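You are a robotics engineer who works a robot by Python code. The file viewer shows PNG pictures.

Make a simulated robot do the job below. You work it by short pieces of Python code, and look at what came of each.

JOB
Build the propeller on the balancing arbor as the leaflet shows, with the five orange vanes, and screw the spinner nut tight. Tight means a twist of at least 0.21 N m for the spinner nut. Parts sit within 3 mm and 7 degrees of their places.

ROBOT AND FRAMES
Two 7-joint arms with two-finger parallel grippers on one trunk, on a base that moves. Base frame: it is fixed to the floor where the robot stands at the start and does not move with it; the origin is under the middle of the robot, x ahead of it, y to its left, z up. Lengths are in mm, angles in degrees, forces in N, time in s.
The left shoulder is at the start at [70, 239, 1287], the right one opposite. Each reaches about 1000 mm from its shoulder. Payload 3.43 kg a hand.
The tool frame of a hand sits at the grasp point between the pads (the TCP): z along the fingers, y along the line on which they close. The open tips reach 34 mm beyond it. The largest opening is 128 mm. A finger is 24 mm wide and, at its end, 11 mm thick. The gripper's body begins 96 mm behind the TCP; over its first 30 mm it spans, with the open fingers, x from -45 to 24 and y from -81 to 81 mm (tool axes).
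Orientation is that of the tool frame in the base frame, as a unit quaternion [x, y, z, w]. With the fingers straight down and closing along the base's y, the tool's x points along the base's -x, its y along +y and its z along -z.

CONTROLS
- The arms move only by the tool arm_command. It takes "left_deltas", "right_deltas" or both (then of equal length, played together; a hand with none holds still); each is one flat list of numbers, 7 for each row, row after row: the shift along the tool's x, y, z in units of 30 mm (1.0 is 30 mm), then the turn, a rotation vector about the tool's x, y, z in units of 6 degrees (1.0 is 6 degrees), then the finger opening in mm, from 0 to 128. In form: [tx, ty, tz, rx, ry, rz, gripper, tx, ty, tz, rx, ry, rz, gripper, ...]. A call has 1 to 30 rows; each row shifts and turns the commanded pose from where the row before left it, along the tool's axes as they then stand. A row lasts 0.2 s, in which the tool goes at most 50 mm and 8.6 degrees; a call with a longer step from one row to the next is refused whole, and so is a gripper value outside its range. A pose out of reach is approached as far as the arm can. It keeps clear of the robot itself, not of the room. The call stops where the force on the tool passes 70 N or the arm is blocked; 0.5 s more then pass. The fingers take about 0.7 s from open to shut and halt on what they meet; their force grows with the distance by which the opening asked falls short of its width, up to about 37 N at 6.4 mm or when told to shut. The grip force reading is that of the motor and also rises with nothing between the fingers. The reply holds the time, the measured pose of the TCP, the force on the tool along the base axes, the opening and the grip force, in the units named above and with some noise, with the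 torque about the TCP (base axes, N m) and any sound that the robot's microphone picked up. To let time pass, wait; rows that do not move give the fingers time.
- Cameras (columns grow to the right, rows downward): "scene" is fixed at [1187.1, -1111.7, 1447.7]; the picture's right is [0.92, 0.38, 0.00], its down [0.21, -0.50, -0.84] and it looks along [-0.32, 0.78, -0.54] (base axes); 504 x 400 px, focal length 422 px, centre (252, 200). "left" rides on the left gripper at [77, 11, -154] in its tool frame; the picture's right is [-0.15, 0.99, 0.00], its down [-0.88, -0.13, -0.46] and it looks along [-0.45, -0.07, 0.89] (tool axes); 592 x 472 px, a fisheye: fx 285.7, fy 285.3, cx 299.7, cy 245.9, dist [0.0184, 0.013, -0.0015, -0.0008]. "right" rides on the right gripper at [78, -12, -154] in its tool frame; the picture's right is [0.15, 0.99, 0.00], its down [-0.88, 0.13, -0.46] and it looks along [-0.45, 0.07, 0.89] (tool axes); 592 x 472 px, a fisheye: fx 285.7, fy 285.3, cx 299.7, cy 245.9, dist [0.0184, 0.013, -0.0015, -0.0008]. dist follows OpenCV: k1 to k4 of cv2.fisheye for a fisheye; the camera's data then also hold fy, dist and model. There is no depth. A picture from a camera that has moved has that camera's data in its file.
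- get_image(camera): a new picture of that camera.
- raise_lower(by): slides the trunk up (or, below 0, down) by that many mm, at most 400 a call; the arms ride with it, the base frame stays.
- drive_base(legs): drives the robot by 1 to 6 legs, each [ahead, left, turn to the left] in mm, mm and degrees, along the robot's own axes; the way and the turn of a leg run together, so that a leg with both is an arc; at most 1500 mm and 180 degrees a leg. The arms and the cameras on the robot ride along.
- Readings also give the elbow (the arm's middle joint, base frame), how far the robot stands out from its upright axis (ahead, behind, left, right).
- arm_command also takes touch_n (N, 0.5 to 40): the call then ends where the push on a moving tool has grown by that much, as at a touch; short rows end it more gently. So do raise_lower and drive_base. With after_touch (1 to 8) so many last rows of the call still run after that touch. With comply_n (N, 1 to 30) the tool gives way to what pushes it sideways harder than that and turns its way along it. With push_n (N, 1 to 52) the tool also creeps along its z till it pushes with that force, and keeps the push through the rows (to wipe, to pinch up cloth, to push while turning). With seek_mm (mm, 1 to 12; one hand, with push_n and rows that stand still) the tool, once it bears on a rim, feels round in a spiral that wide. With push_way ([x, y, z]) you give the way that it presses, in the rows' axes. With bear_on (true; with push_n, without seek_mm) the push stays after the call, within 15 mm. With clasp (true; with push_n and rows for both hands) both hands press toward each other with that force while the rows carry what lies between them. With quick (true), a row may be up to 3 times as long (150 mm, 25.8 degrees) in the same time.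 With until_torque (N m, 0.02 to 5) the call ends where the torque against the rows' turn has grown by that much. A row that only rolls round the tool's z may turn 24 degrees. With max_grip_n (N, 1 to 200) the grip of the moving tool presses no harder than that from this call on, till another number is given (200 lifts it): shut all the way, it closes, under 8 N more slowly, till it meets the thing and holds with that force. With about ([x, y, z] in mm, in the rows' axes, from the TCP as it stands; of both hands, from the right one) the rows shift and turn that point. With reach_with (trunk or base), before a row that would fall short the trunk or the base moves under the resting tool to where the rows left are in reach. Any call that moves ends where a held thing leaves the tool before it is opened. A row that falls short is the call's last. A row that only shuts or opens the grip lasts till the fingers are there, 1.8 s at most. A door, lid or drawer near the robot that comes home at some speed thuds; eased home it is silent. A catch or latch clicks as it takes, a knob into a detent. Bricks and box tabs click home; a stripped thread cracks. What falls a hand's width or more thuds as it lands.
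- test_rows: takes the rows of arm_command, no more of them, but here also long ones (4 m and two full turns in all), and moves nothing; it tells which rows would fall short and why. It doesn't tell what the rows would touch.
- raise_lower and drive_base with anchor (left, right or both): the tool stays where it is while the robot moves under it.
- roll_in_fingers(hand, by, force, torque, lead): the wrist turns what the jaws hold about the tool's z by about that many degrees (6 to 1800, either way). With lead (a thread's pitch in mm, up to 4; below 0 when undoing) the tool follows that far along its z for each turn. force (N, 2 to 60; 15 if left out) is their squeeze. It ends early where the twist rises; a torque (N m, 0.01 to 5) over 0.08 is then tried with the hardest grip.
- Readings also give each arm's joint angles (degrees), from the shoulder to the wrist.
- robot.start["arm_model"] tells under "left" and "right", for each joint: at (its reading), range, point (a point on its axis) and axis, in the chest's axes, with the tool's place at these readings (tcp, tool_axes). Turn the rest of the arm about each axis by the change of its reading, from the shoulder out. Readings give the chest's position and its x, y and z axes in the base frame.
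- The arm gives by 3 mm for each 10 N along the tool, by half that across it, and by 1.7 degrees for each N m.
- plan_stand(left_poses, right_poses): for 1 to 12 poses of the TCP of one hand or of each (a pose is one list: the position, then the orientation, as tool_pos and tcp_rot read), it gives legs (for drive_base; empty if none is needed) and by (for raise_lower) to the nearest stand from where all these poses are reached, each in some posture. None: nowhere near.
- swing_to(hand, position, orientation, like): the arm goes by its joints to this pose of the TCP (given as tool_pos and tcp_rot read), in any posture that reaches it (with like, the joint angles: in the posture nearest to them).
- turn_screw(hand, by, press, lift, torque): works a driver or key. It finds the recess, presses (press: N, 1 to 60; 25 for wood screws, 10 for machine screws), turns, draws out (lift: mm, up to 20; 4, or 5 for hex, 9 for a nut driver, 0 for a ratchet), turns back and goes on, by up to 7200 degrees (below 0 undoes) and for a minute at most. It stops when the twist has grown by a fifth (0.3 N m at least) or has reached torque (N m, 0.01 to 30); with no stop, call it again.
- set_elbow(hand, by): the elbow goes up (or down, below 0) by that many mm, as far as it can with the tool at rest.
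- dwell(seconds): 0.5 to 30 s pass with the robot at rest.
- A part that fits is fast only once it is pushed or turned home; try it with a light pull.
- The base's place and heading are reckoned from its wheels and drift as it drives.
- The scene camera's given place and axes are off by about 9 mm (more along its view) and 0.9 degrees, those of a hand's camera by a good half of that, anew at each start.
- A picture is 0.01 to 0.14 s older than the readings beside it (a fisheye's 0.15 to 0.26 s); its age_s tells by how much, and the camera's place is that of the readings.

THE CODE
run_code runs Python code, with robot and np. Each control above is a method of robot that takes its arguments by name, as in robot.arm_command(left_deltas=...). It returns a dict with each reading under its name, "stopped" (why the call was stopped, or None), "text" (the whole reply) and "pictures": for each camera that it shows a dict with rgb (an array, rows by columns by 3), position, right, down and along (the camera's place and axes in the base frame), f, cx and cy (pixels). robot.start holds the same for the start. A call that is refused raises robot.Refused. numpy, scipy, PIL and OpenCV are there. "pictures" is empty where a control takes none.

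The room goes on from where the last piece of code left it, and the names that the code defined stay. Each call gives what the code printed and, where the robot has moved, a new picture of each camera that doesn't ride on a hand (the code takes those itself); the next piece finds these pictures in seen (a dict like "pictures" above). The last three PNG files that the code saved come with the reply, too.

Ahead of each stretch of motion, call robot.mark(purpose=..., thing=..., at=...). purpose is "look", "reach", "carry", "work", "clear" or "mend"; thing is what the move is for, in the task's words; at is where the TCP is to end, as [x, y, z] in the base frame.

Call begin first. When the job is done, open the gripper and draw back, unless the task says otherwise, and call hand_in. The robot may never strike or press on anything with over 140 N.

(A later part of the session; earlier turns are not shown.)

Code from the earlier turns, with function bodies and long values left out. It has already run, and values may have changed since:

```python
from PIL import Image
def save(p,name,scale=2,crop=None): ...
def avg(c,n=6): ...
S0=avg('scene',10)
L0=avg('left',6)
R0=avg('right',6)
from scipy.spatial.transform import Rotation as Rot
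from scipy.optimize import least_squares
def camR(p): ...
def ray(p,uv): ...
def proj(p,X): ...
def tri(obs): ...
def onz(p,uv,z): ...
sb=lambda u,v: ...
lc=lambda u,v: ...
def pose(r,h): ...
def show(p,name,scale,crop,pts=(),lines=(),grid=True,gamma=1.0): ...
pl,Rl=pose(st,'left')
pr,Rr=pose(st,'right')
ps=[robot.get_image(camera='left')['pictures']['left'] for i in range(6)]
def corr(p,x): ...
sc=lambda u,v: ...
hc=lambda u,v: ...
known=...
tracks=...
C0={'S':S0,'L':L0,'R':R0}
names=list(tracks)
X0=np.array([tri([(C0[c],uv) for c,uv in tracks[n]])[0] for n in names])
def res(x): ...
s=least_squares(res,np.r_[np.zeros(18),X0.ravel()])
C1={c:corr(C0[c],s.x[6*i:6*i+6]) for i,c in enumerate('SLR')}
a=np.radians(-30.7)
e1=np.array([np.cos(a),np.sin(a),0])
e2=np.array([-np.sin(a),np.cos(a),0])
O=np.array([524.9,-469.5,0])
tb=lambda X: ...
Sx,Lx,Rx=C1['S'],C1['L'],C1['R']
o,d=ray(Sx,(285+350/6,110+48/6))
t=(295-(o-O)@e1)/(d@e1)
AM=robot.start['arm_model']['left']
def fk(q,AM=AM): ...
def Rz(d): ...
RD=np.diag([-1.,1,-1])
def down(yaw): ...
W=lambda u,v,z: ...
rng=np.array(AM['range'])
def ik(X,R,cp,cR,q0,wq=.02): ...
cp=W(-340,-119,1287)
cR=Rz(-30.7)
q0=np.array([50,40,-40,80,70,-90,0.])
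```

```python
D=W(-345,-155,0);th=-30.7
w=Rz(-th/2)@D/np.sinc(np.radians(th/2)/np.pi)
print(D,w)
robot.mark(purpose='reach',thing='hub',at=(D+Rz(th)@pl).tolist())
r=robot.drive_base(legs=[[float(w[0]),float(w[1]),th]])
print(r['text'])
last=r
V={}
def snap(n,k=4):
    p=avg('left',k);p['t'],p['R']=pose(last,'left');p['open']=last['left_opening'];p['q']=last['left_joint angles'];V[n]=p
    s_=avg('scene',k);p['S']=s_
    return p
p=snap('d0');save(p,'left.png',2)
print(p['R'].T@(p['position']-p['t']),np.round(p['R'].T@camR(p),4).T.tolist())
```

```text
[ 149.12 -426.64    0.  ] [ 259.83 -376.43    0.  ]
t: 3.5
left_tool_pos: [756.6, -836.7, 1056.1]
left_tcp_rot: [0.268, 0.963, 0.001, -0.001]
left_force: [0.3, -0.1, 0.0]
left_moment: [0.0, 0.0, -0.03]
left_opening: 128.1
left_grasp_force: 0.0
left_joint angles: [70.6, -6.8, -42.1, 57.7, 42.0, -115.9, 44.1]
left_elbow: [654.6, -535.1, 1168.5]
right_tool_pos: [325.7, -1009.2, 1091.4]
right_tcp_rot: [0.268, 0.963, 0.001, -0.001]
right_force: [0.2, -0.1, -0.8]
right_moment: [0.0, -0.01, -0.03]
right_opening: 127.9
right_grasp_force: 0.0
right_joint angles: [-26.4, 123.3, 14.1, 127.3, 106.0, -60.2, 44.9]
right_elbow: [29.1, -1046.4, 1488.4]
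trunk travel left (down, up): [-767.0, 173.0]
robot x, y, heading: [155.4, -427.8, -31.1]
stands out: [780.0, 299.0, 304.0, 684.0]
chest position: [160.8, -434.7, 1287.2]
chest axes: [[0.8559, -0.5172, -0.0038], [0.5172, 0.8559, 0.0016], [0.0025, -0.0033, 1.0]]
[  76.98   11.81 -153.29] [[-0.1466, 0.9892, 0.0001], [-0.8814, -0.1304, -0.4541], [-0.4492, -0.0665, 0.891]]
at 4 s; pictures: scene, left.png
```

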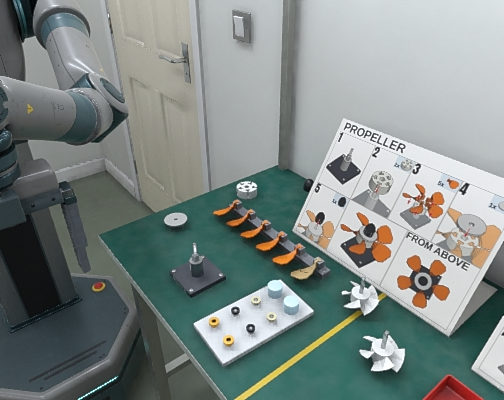

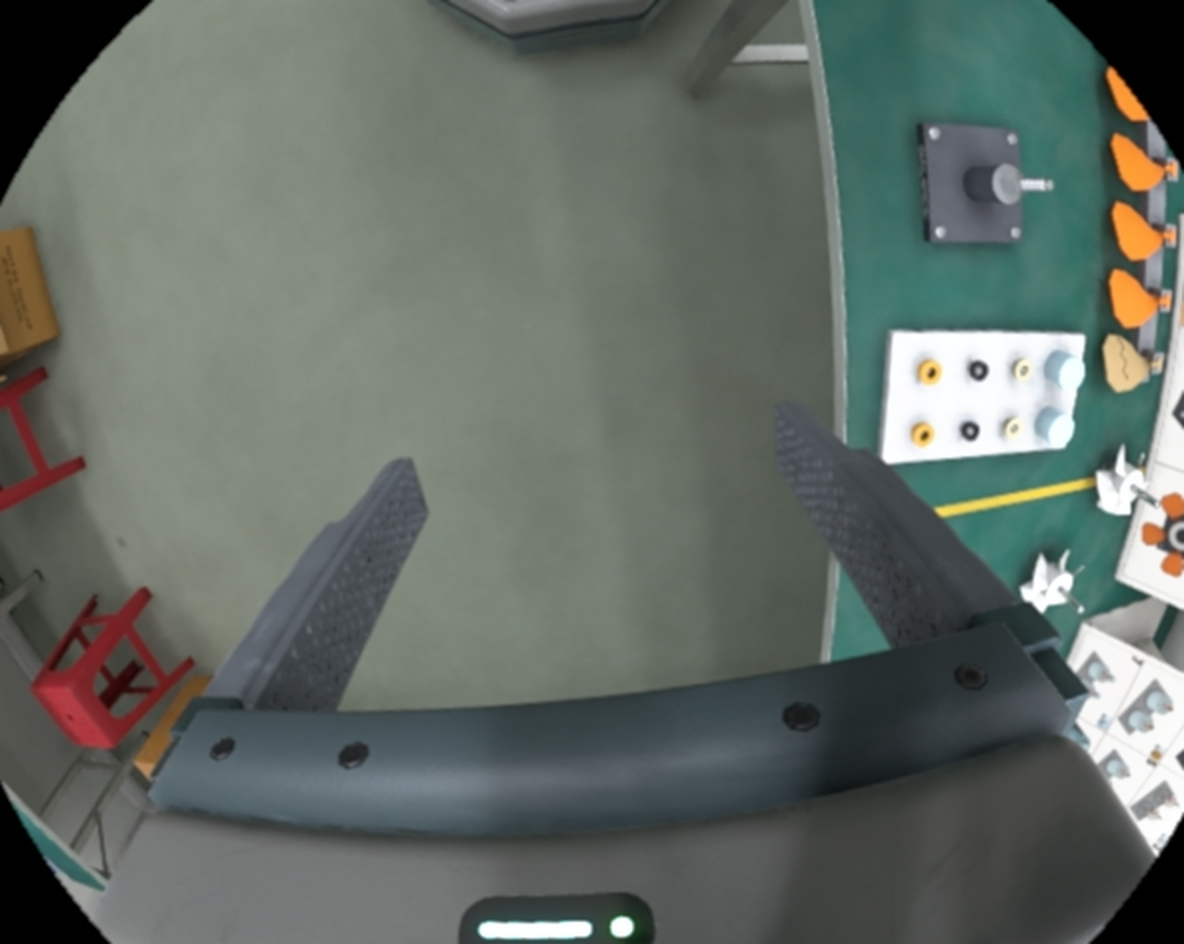

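```python
from scipy.spatial.transform import Slerp
print({k:last[k] for k in ['left_tool_pos','left_tcp_rot','left_joint angles']})
cmd={'t':pose(last,'left')[0],'R':pose(last,'left')[1],'g':128.}
LOG=[]
def dn(yaw): return down(yaw-30.7)
def yawof(R): return (np.degrees(np.arctan2(-R[0,1],R[1,1]))+30.7+180)%360-180
def plan(wps,step=36.,rstep=8.,blend=25.,ease=True):
    """wps: list of (pos,R,grip); smooth path from the commanded pose"""
    T=[cmd['t']]+[np.array(w[0],float) for w in wps];Rs=[cmd['R']];G=[cmd['g']]
    for w in wps:
        Rs.append(Rs[-1] if w[1] is None else w[1]);G.append(G[-1] if len(w)<3 or w[2] is None else w[2])
    L=[max(np.linalg.norm(T[i+1]-T[i])/step,np.degrees(Rot.from_matrix(Rs[i].T@Rs[i+1]).magnitude())/rstep,1e-3) for i in range(len(wps))]
    K=np.r_[0,np.cumsum(L)];sl=Slerp(K,Rot.from_matrix(np.array(Rs)));T=np.array(T)
    n=max(1,int(np.ceil(K[-1]+(1 if ease and K[-1]>1 else 0))))
    wts=np.ones(n)
    if ease and n>2: wts[0]=wts[-1]=.5
    ss=np.cumsum(wts)/wts.sum()*K[-1];ss[-1]=K[-1]
    out=[]
    for s_ in ss:
        h=min(blend/step,s_,K[-1]-s_);sm=np.linspace(s_-h,s_+h,9)
        out.append((np.array([np.interp(sm,K,T[:,j]).mean() for j in range(3)]),sl([min(s_,K[-1])]).as_matrix()[0],float(np.interp(s_,K,G))))
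    return out
def rows_of(ps):
    t,R=cmd['t'],cmd['R'];rows=[]
    for t2,R2,g in ps:
        rows+=list(R.T@(t2-t)/30)+list(np.degrees(Rot.from_matrix(R.T@R2).as_rotvec())/6)+[g];t,R=t2,R2
    return [float(x) for x in rows]
def report(r):
    t,R=pose(r,'left')
    print('t',r['t'],'tb',tb(t),'yaw %.1f'%yawof(R),'err',t-cmd['t'],'rerr',np.degrees(Rot.from_matrix(R@cmd['R'].T).as_rotvec()),'\n  F',r['left_force'],'M',r['left_moment'],'open',r['left_opening'],'gf',r['left_grasp_force'],'q',r['left_joint angles'],'elbow',tb(np.array(r['left_elbow'])).round(0),'stopped',r['stopped'])
    known=set(robot.start.keys())
    for k in r:
        if k not in known: print('  ',k,r[k])
def run(ps,**kw):
    global last
    for i in range(0,len(ps),30):
        c=ps[i:i+30]
        r=robot.arm_command(left_deltas=rows_of(c),**kw);last=r
        cmd['t'],cmd['R'],cmd['g']=c[-1]
        LOG.append((dict(cmd),{k:v for k,v in r.items() if k!='pictures'}))
        report(r)
        if r['stopped']: break
    return r
def go(wps,step=36.,rstep=8.,blend=25.,**kw): return run(plan(wps,step,rstep,blend),**kw)
def test(wps,**kw): print(robot.test_rows(left_deltas=rows_of(plan(wps,**kw)))['text'])
test([(W(300,95,957),dn(0),128),(W(190,270,925),dn(15),110),(W(78,408,900),dn(30),90),(W(78,408,840),dn(30),90)])
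robot.mark(purpose='reach',thing='hub',at=W(78,408,840).tolist())
r=go([(W(300,95,957),dn(0),128)])
print(r['pictures'].keys())
p=snap('a0');save(p,'left.png',2)
print(p['R'].T@(p['position']-p['t']),np.round(p['R'].T@camR(p),4).T.tolist())
```

```text
{'left_tool_pos': [756.6, -836.7, 1056.1], 'left_tcp_rot': [0.268, 0.963, 0.001, -0.001], 'left_joint angles': [70.6, -6.8, -42.1, 57.7, 42.0, -115.9, 44.1]}
every row is in reach
t 6.7 tb [298.02  98.22 956.5 ] yaw -0.0 err [-0.06  3.78 -0.5 ] rerr [ 0.02 -0.36 -0.04] 
  F [1.1, 0.4, 0.1] M [-0.03, -0.01, 0.0] open 128.1 gf 0.0 q [65.5, 40.5, -66.5, 96.1, 71.8, -98.5, 50.9] elbow [  58.  339. 1155.] stopped None
   left joints allow a turn about the tool's z of [220.0, -130.0]
dict_keys([])
[  75.82   11.98 -152.56] [[-0.1448, 0.9894, 0.0003], [-0.8819, -0.129, -0.4536], [-0.4488, -0.066, 0.8912]]
at 7 s; pictures: scene, left.png
```

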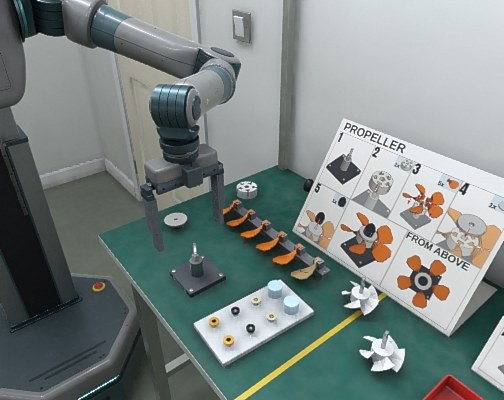

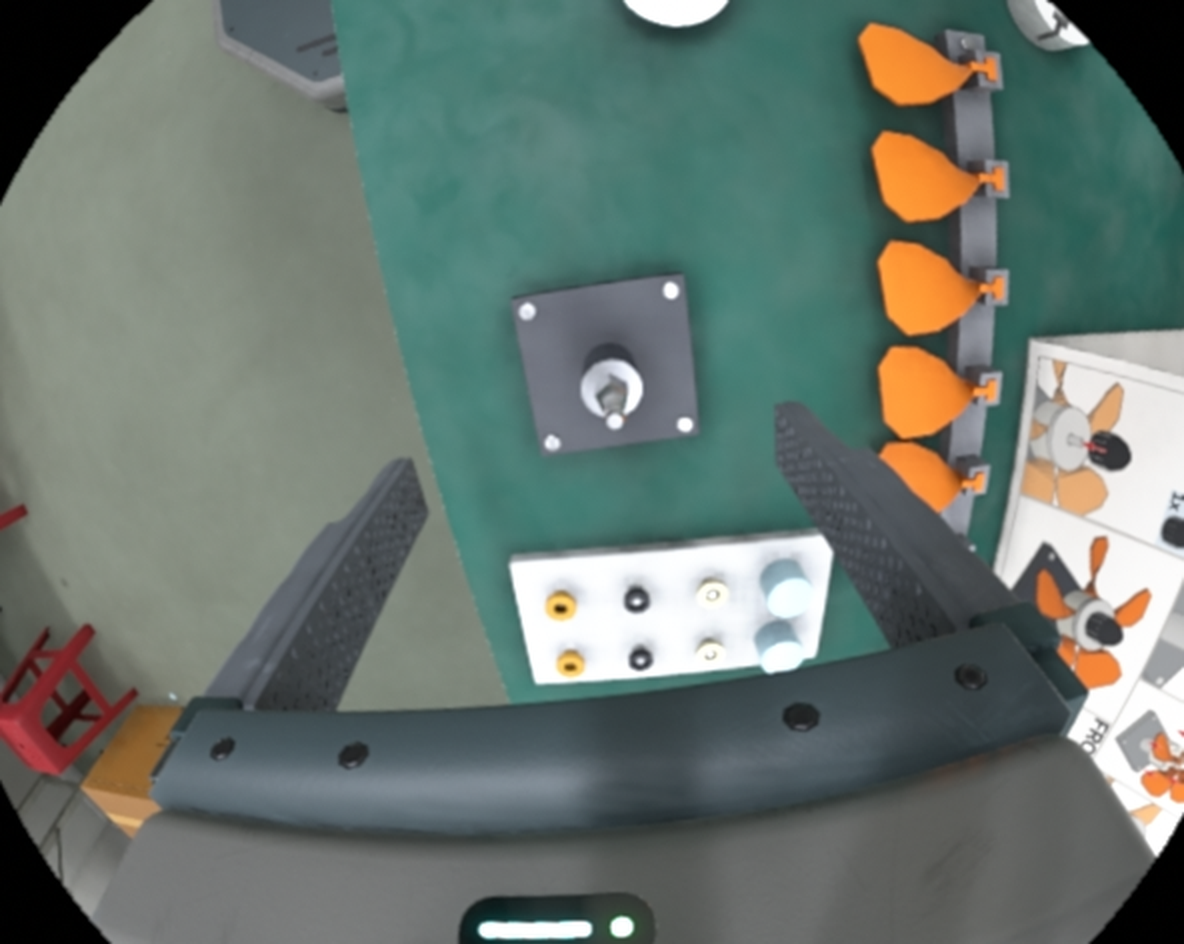

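```python
p=snap('a0',10)
print(p['position'],p['R'].T@(p['position']-p['t']))
show(p,'a.png',10,(250,130,360,235))
show(p,'b.png',8,(420,50,520,180))
show(V['d0'],'c.png',8,(450,50,592,170))
```

```text
[ 771.3 -488.2 1108.7] [  75.82   11.98 -152.56]
at 7 s; pictures: a.png, b.png, c.png
```

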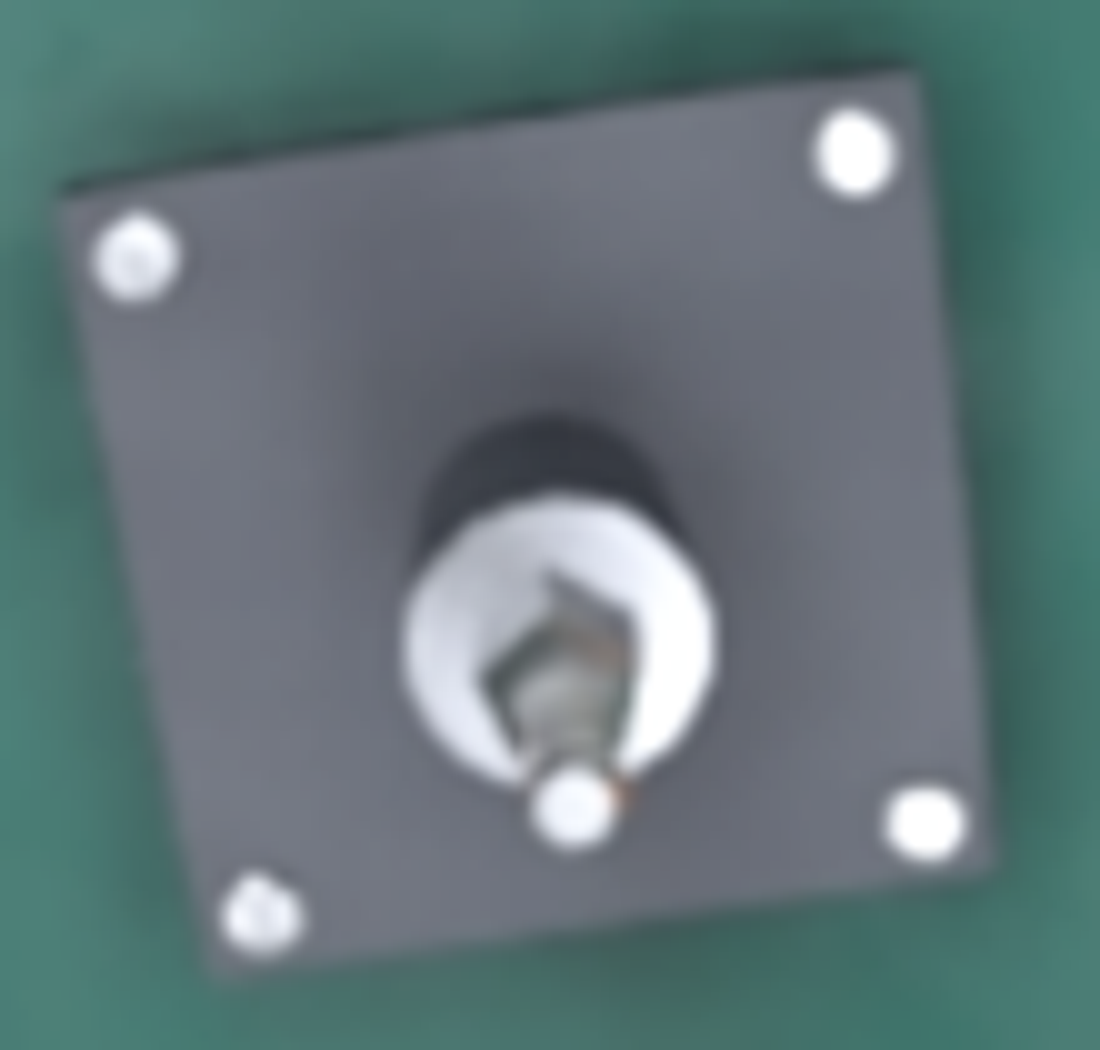

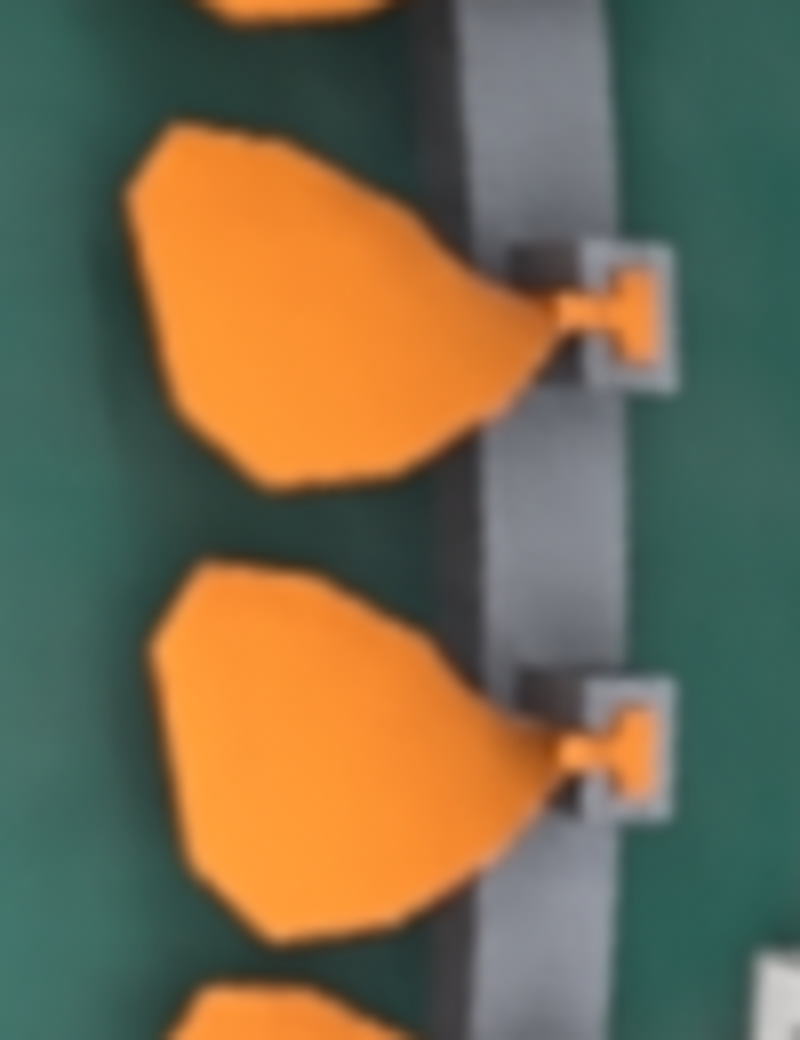

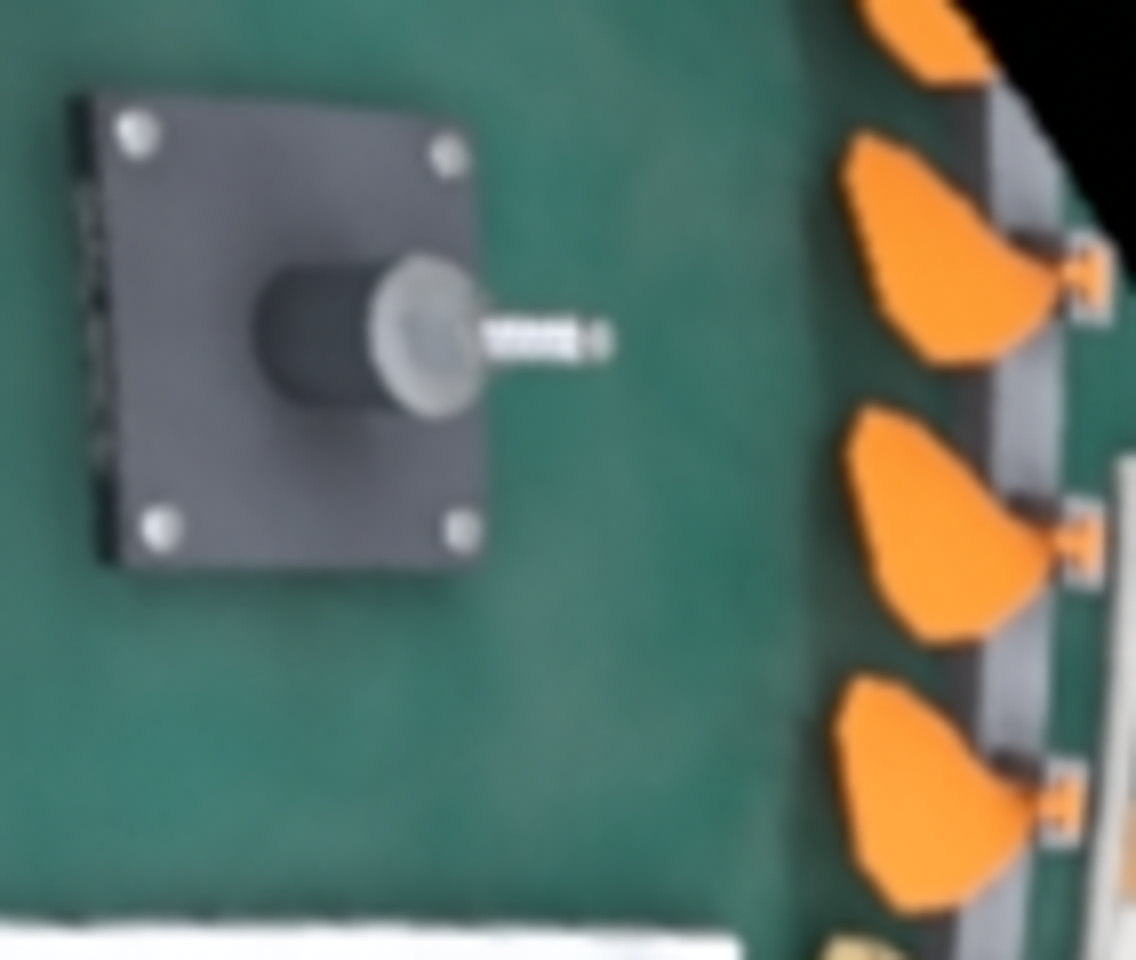

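```python
r=go([(W(190,265,922),dn(15),110)])
p=snap('v0',8);save(p,'left.png',2)
print(p['R'].T@(p['position']-p['t']),np.round(p['R'].T@camR(p),4).T.tolist())
show(p,'a.png',6,(230,100,430,350))
```

```text
t 9.3 tb [188.75 267.56 922.3 ] yaw 14.8 err [0.23 2.84 0.3 ] rerr [-0.14 -0.21 -0.17] 
  F [-0.1, -0.3, -0.5] M [0.03, -0.03, 0.0] open 109.3 gf 0.0 q [53.5, 66.3, -63.1, 109.7, 74.2, -87.6, 55.5] elbow [ -91.  464. 1180.] stopped None
   left joints allow a turn about the tool's z of [230.0, -120.0]
[  77.29   12.45 -152.65] [[-0.146, 0.9893, 0.0013], [-0.8797, -0.1293, -0.4577], [-0.4525, -0.0679, 0.8891]]
at 9 s; pictures: scene, left.png, a.png
```

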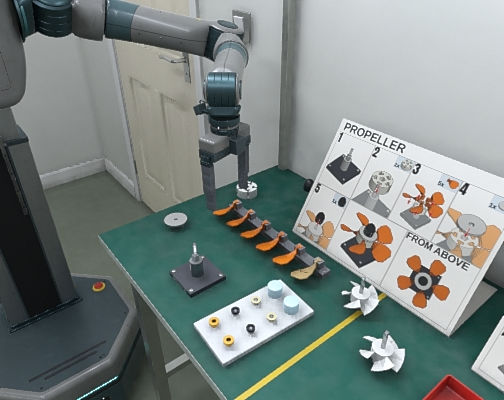

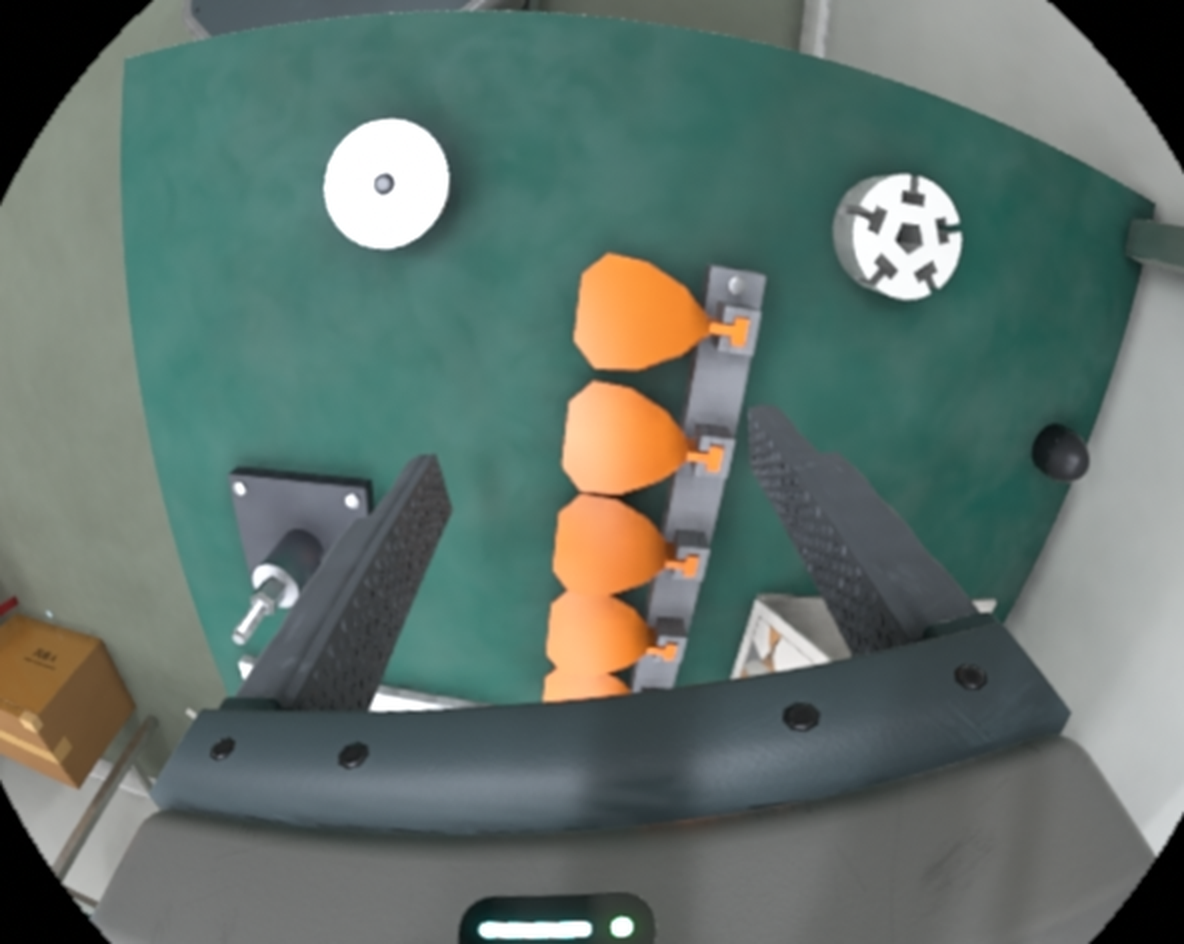

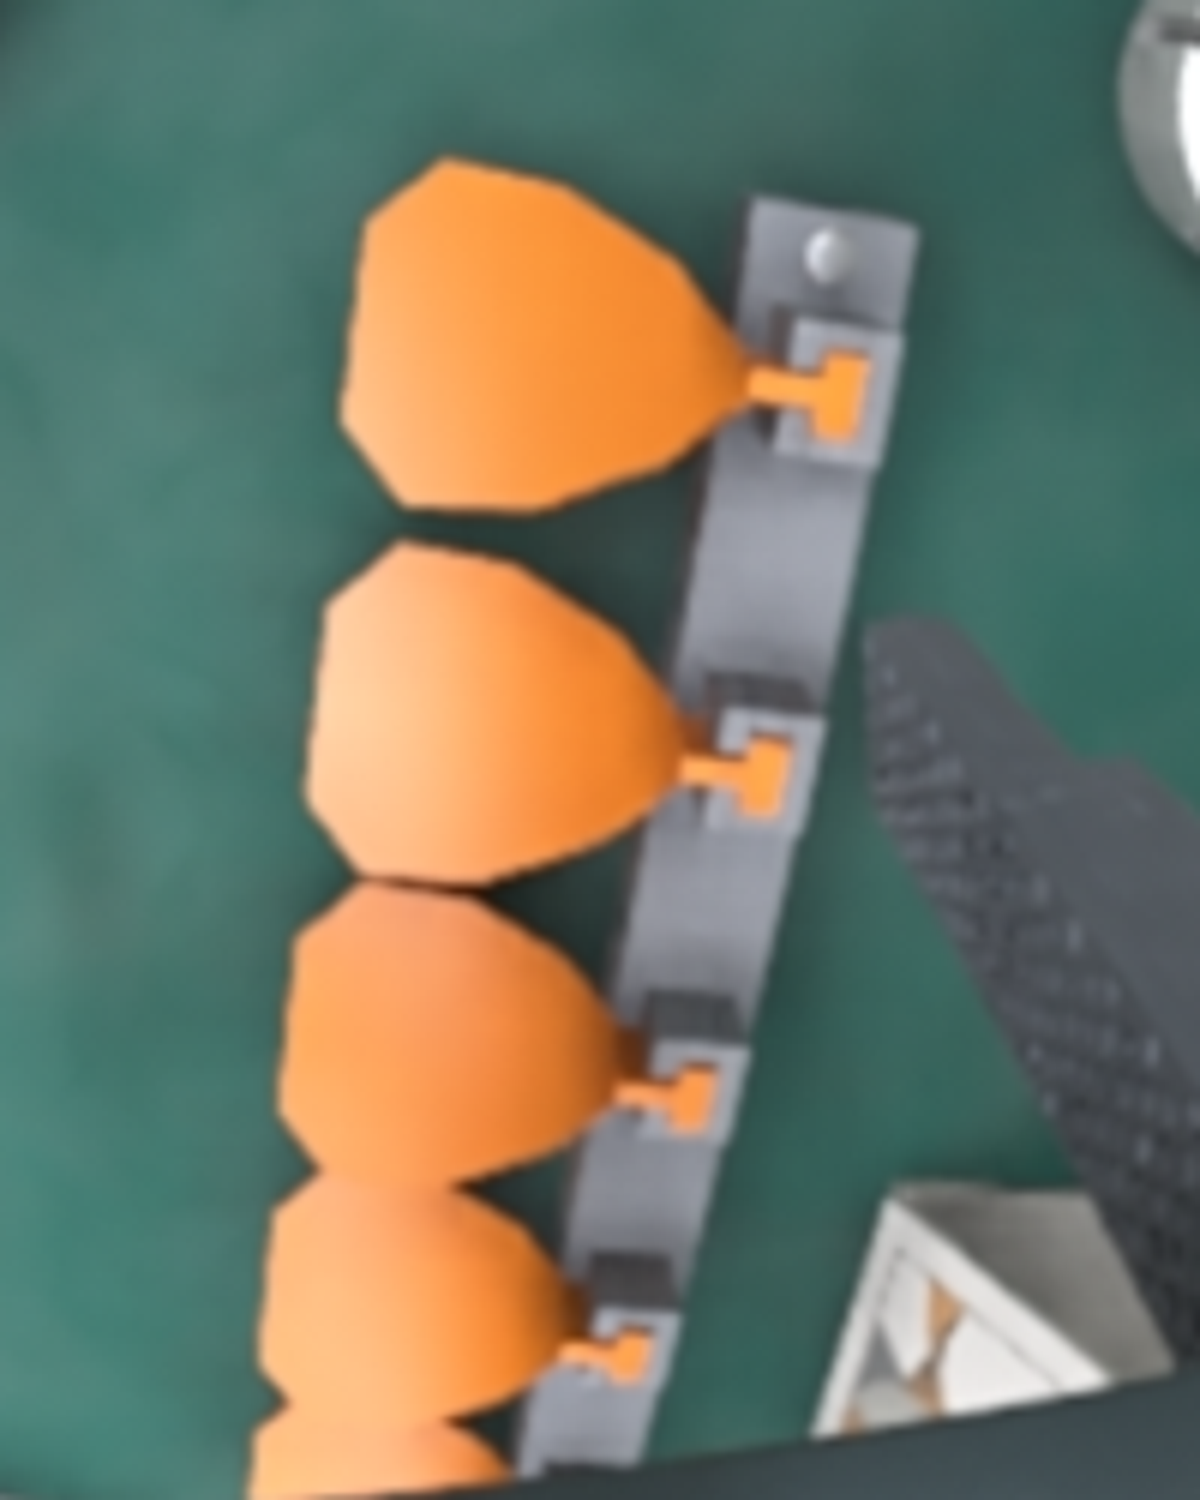

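```python
r=go([(W(80,402,885),dn(30),90)])
p=snap('h0',8);save(p,'left.png',2)
print(p['R'].T@(p['position']-p['t']),np.round(p['R'].T@camR(p),4).T.tolist())
show(p,'a.png',10,(240,150,360,270))
```

```text
t 11.2 tb [ 80.69 405.3  887.  ] yaw 29.9 err [2.27 2.48 2.  ] rerr [-0.34 -0.11 -0.1 ] 
  F [0.2, 1.8, -0.5] M [-0.02, 0.0, 0.0] open 89.5 gf 0.0 q [39.8, 87.2, -64.6, 110.8, 78.5, -67.4, 55.7] elbow [-217.  509. 1256.] stopped None
   left joints allow a turn about the tool's z of [220.0, -110.0]
[  77.77   11.6  -151.03] [[-0.1468, 0.9891, -0.0033], [-0.8801, -0.1321, -0.456], [-0.4515, -0.0639, 0.8899]]
at 11 s; pictures: scene, left.png, a.png
```

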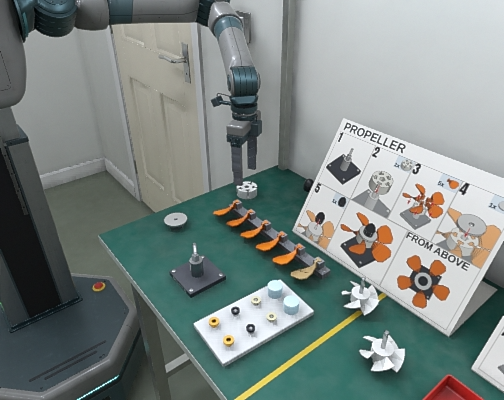

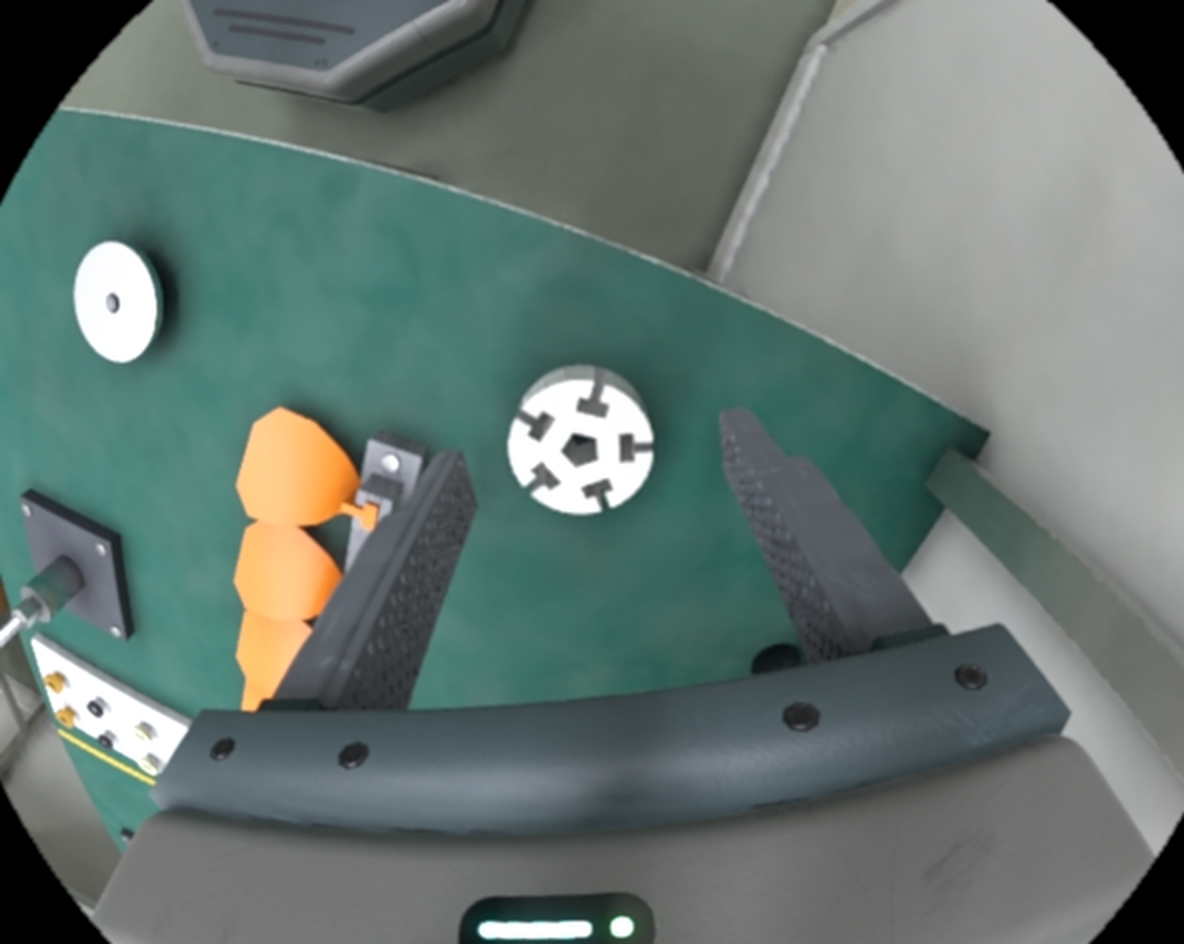

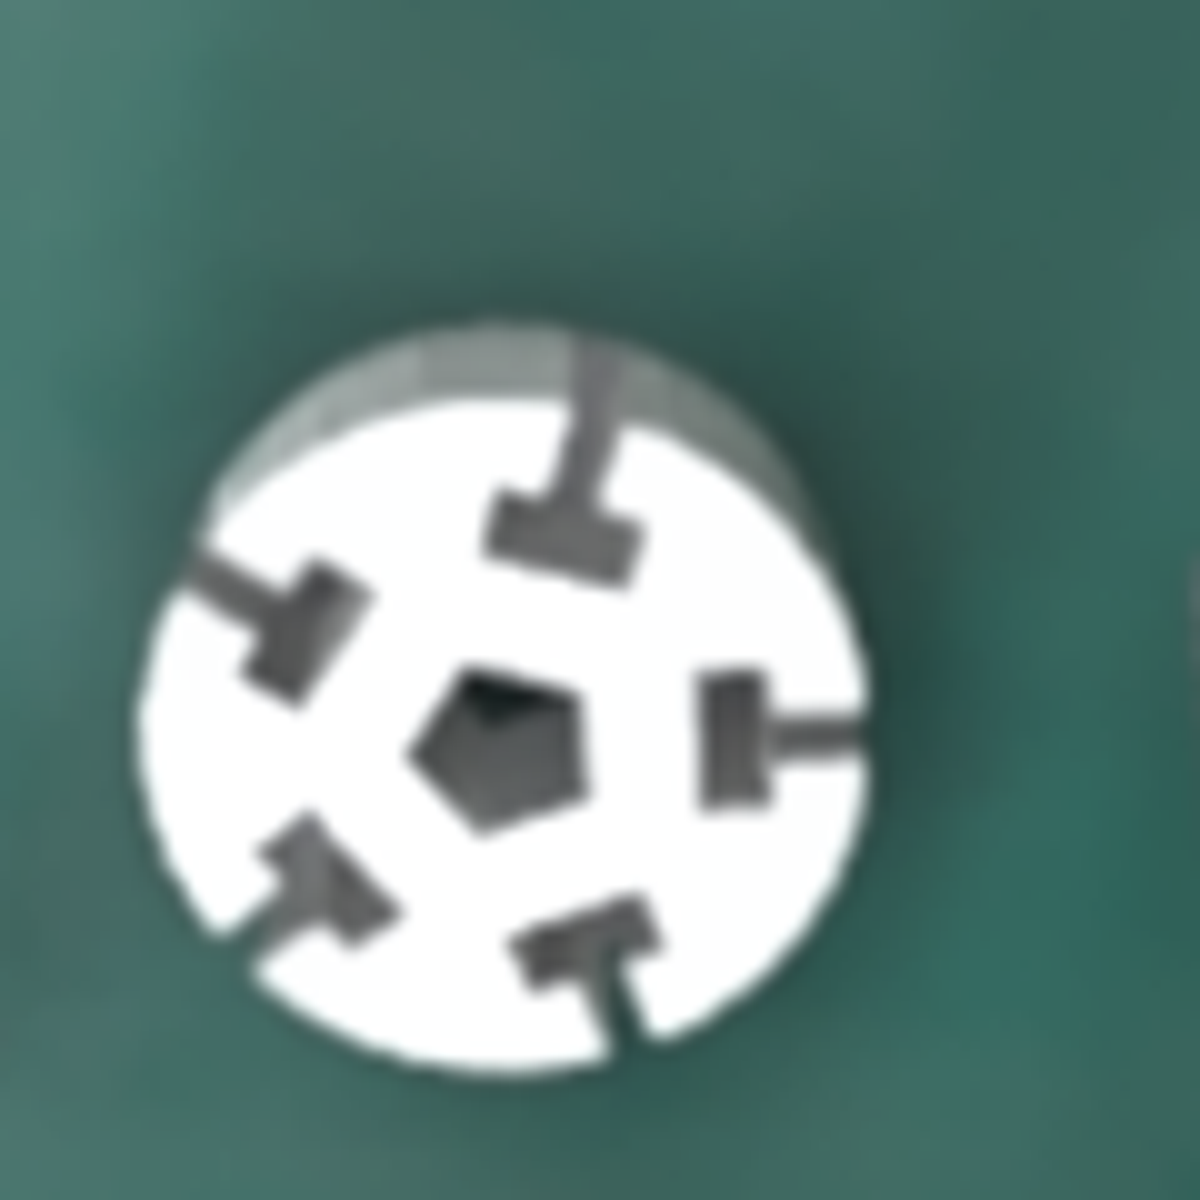

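```python
for (c,r_),n in zip(LOG,['a0','v0','h0']):
    p=V[n];print(n,c['R'].T@(p['position']-c['t']),np.degrees(Rot.from_matrix(c['R'].T@camR(p)).as_rotvec()))
def sheet(items,name,cols=3):
    ims=[show(*([it[0],None]+list(it[1:]))) for it in items]
    w=max(i.width for i in ims);h=max(i.height for i in ims)
    S=Image.new('RGB',(w*min(cols,len(ims)),h*((len(ims)+cols-1)//cols)))
    for k,i in enumerate(ims):S.paste(i,(w*(k%cols),h*(k//cols)))
    S.save(name)
sheet([(V['v0'],6,(100,225,200,325)),(V['v0'],6,(140,40,240,140)),(V['v0'],6,(400,70,500,170)),(V['v0'],6,(480,180,580,280))],'a.png',2)
show(V['h0'],'b.png',6,(0,110,220,340))
show(V['a0'],'c.png',6,(400,0,560,260))
```

```text
a0 [  78.59   14.72 -151.7 ] [-20.35 -23.18  96.36]
v0 [  78.44   15.7  -152.6 ] [-20.21 -23.68  96.44]
h0 [  75.82   15.16 -152.8 ] [-20.06 -23.52  96.44]
at 11 s; pictures: a.png, b.png, c.png
```

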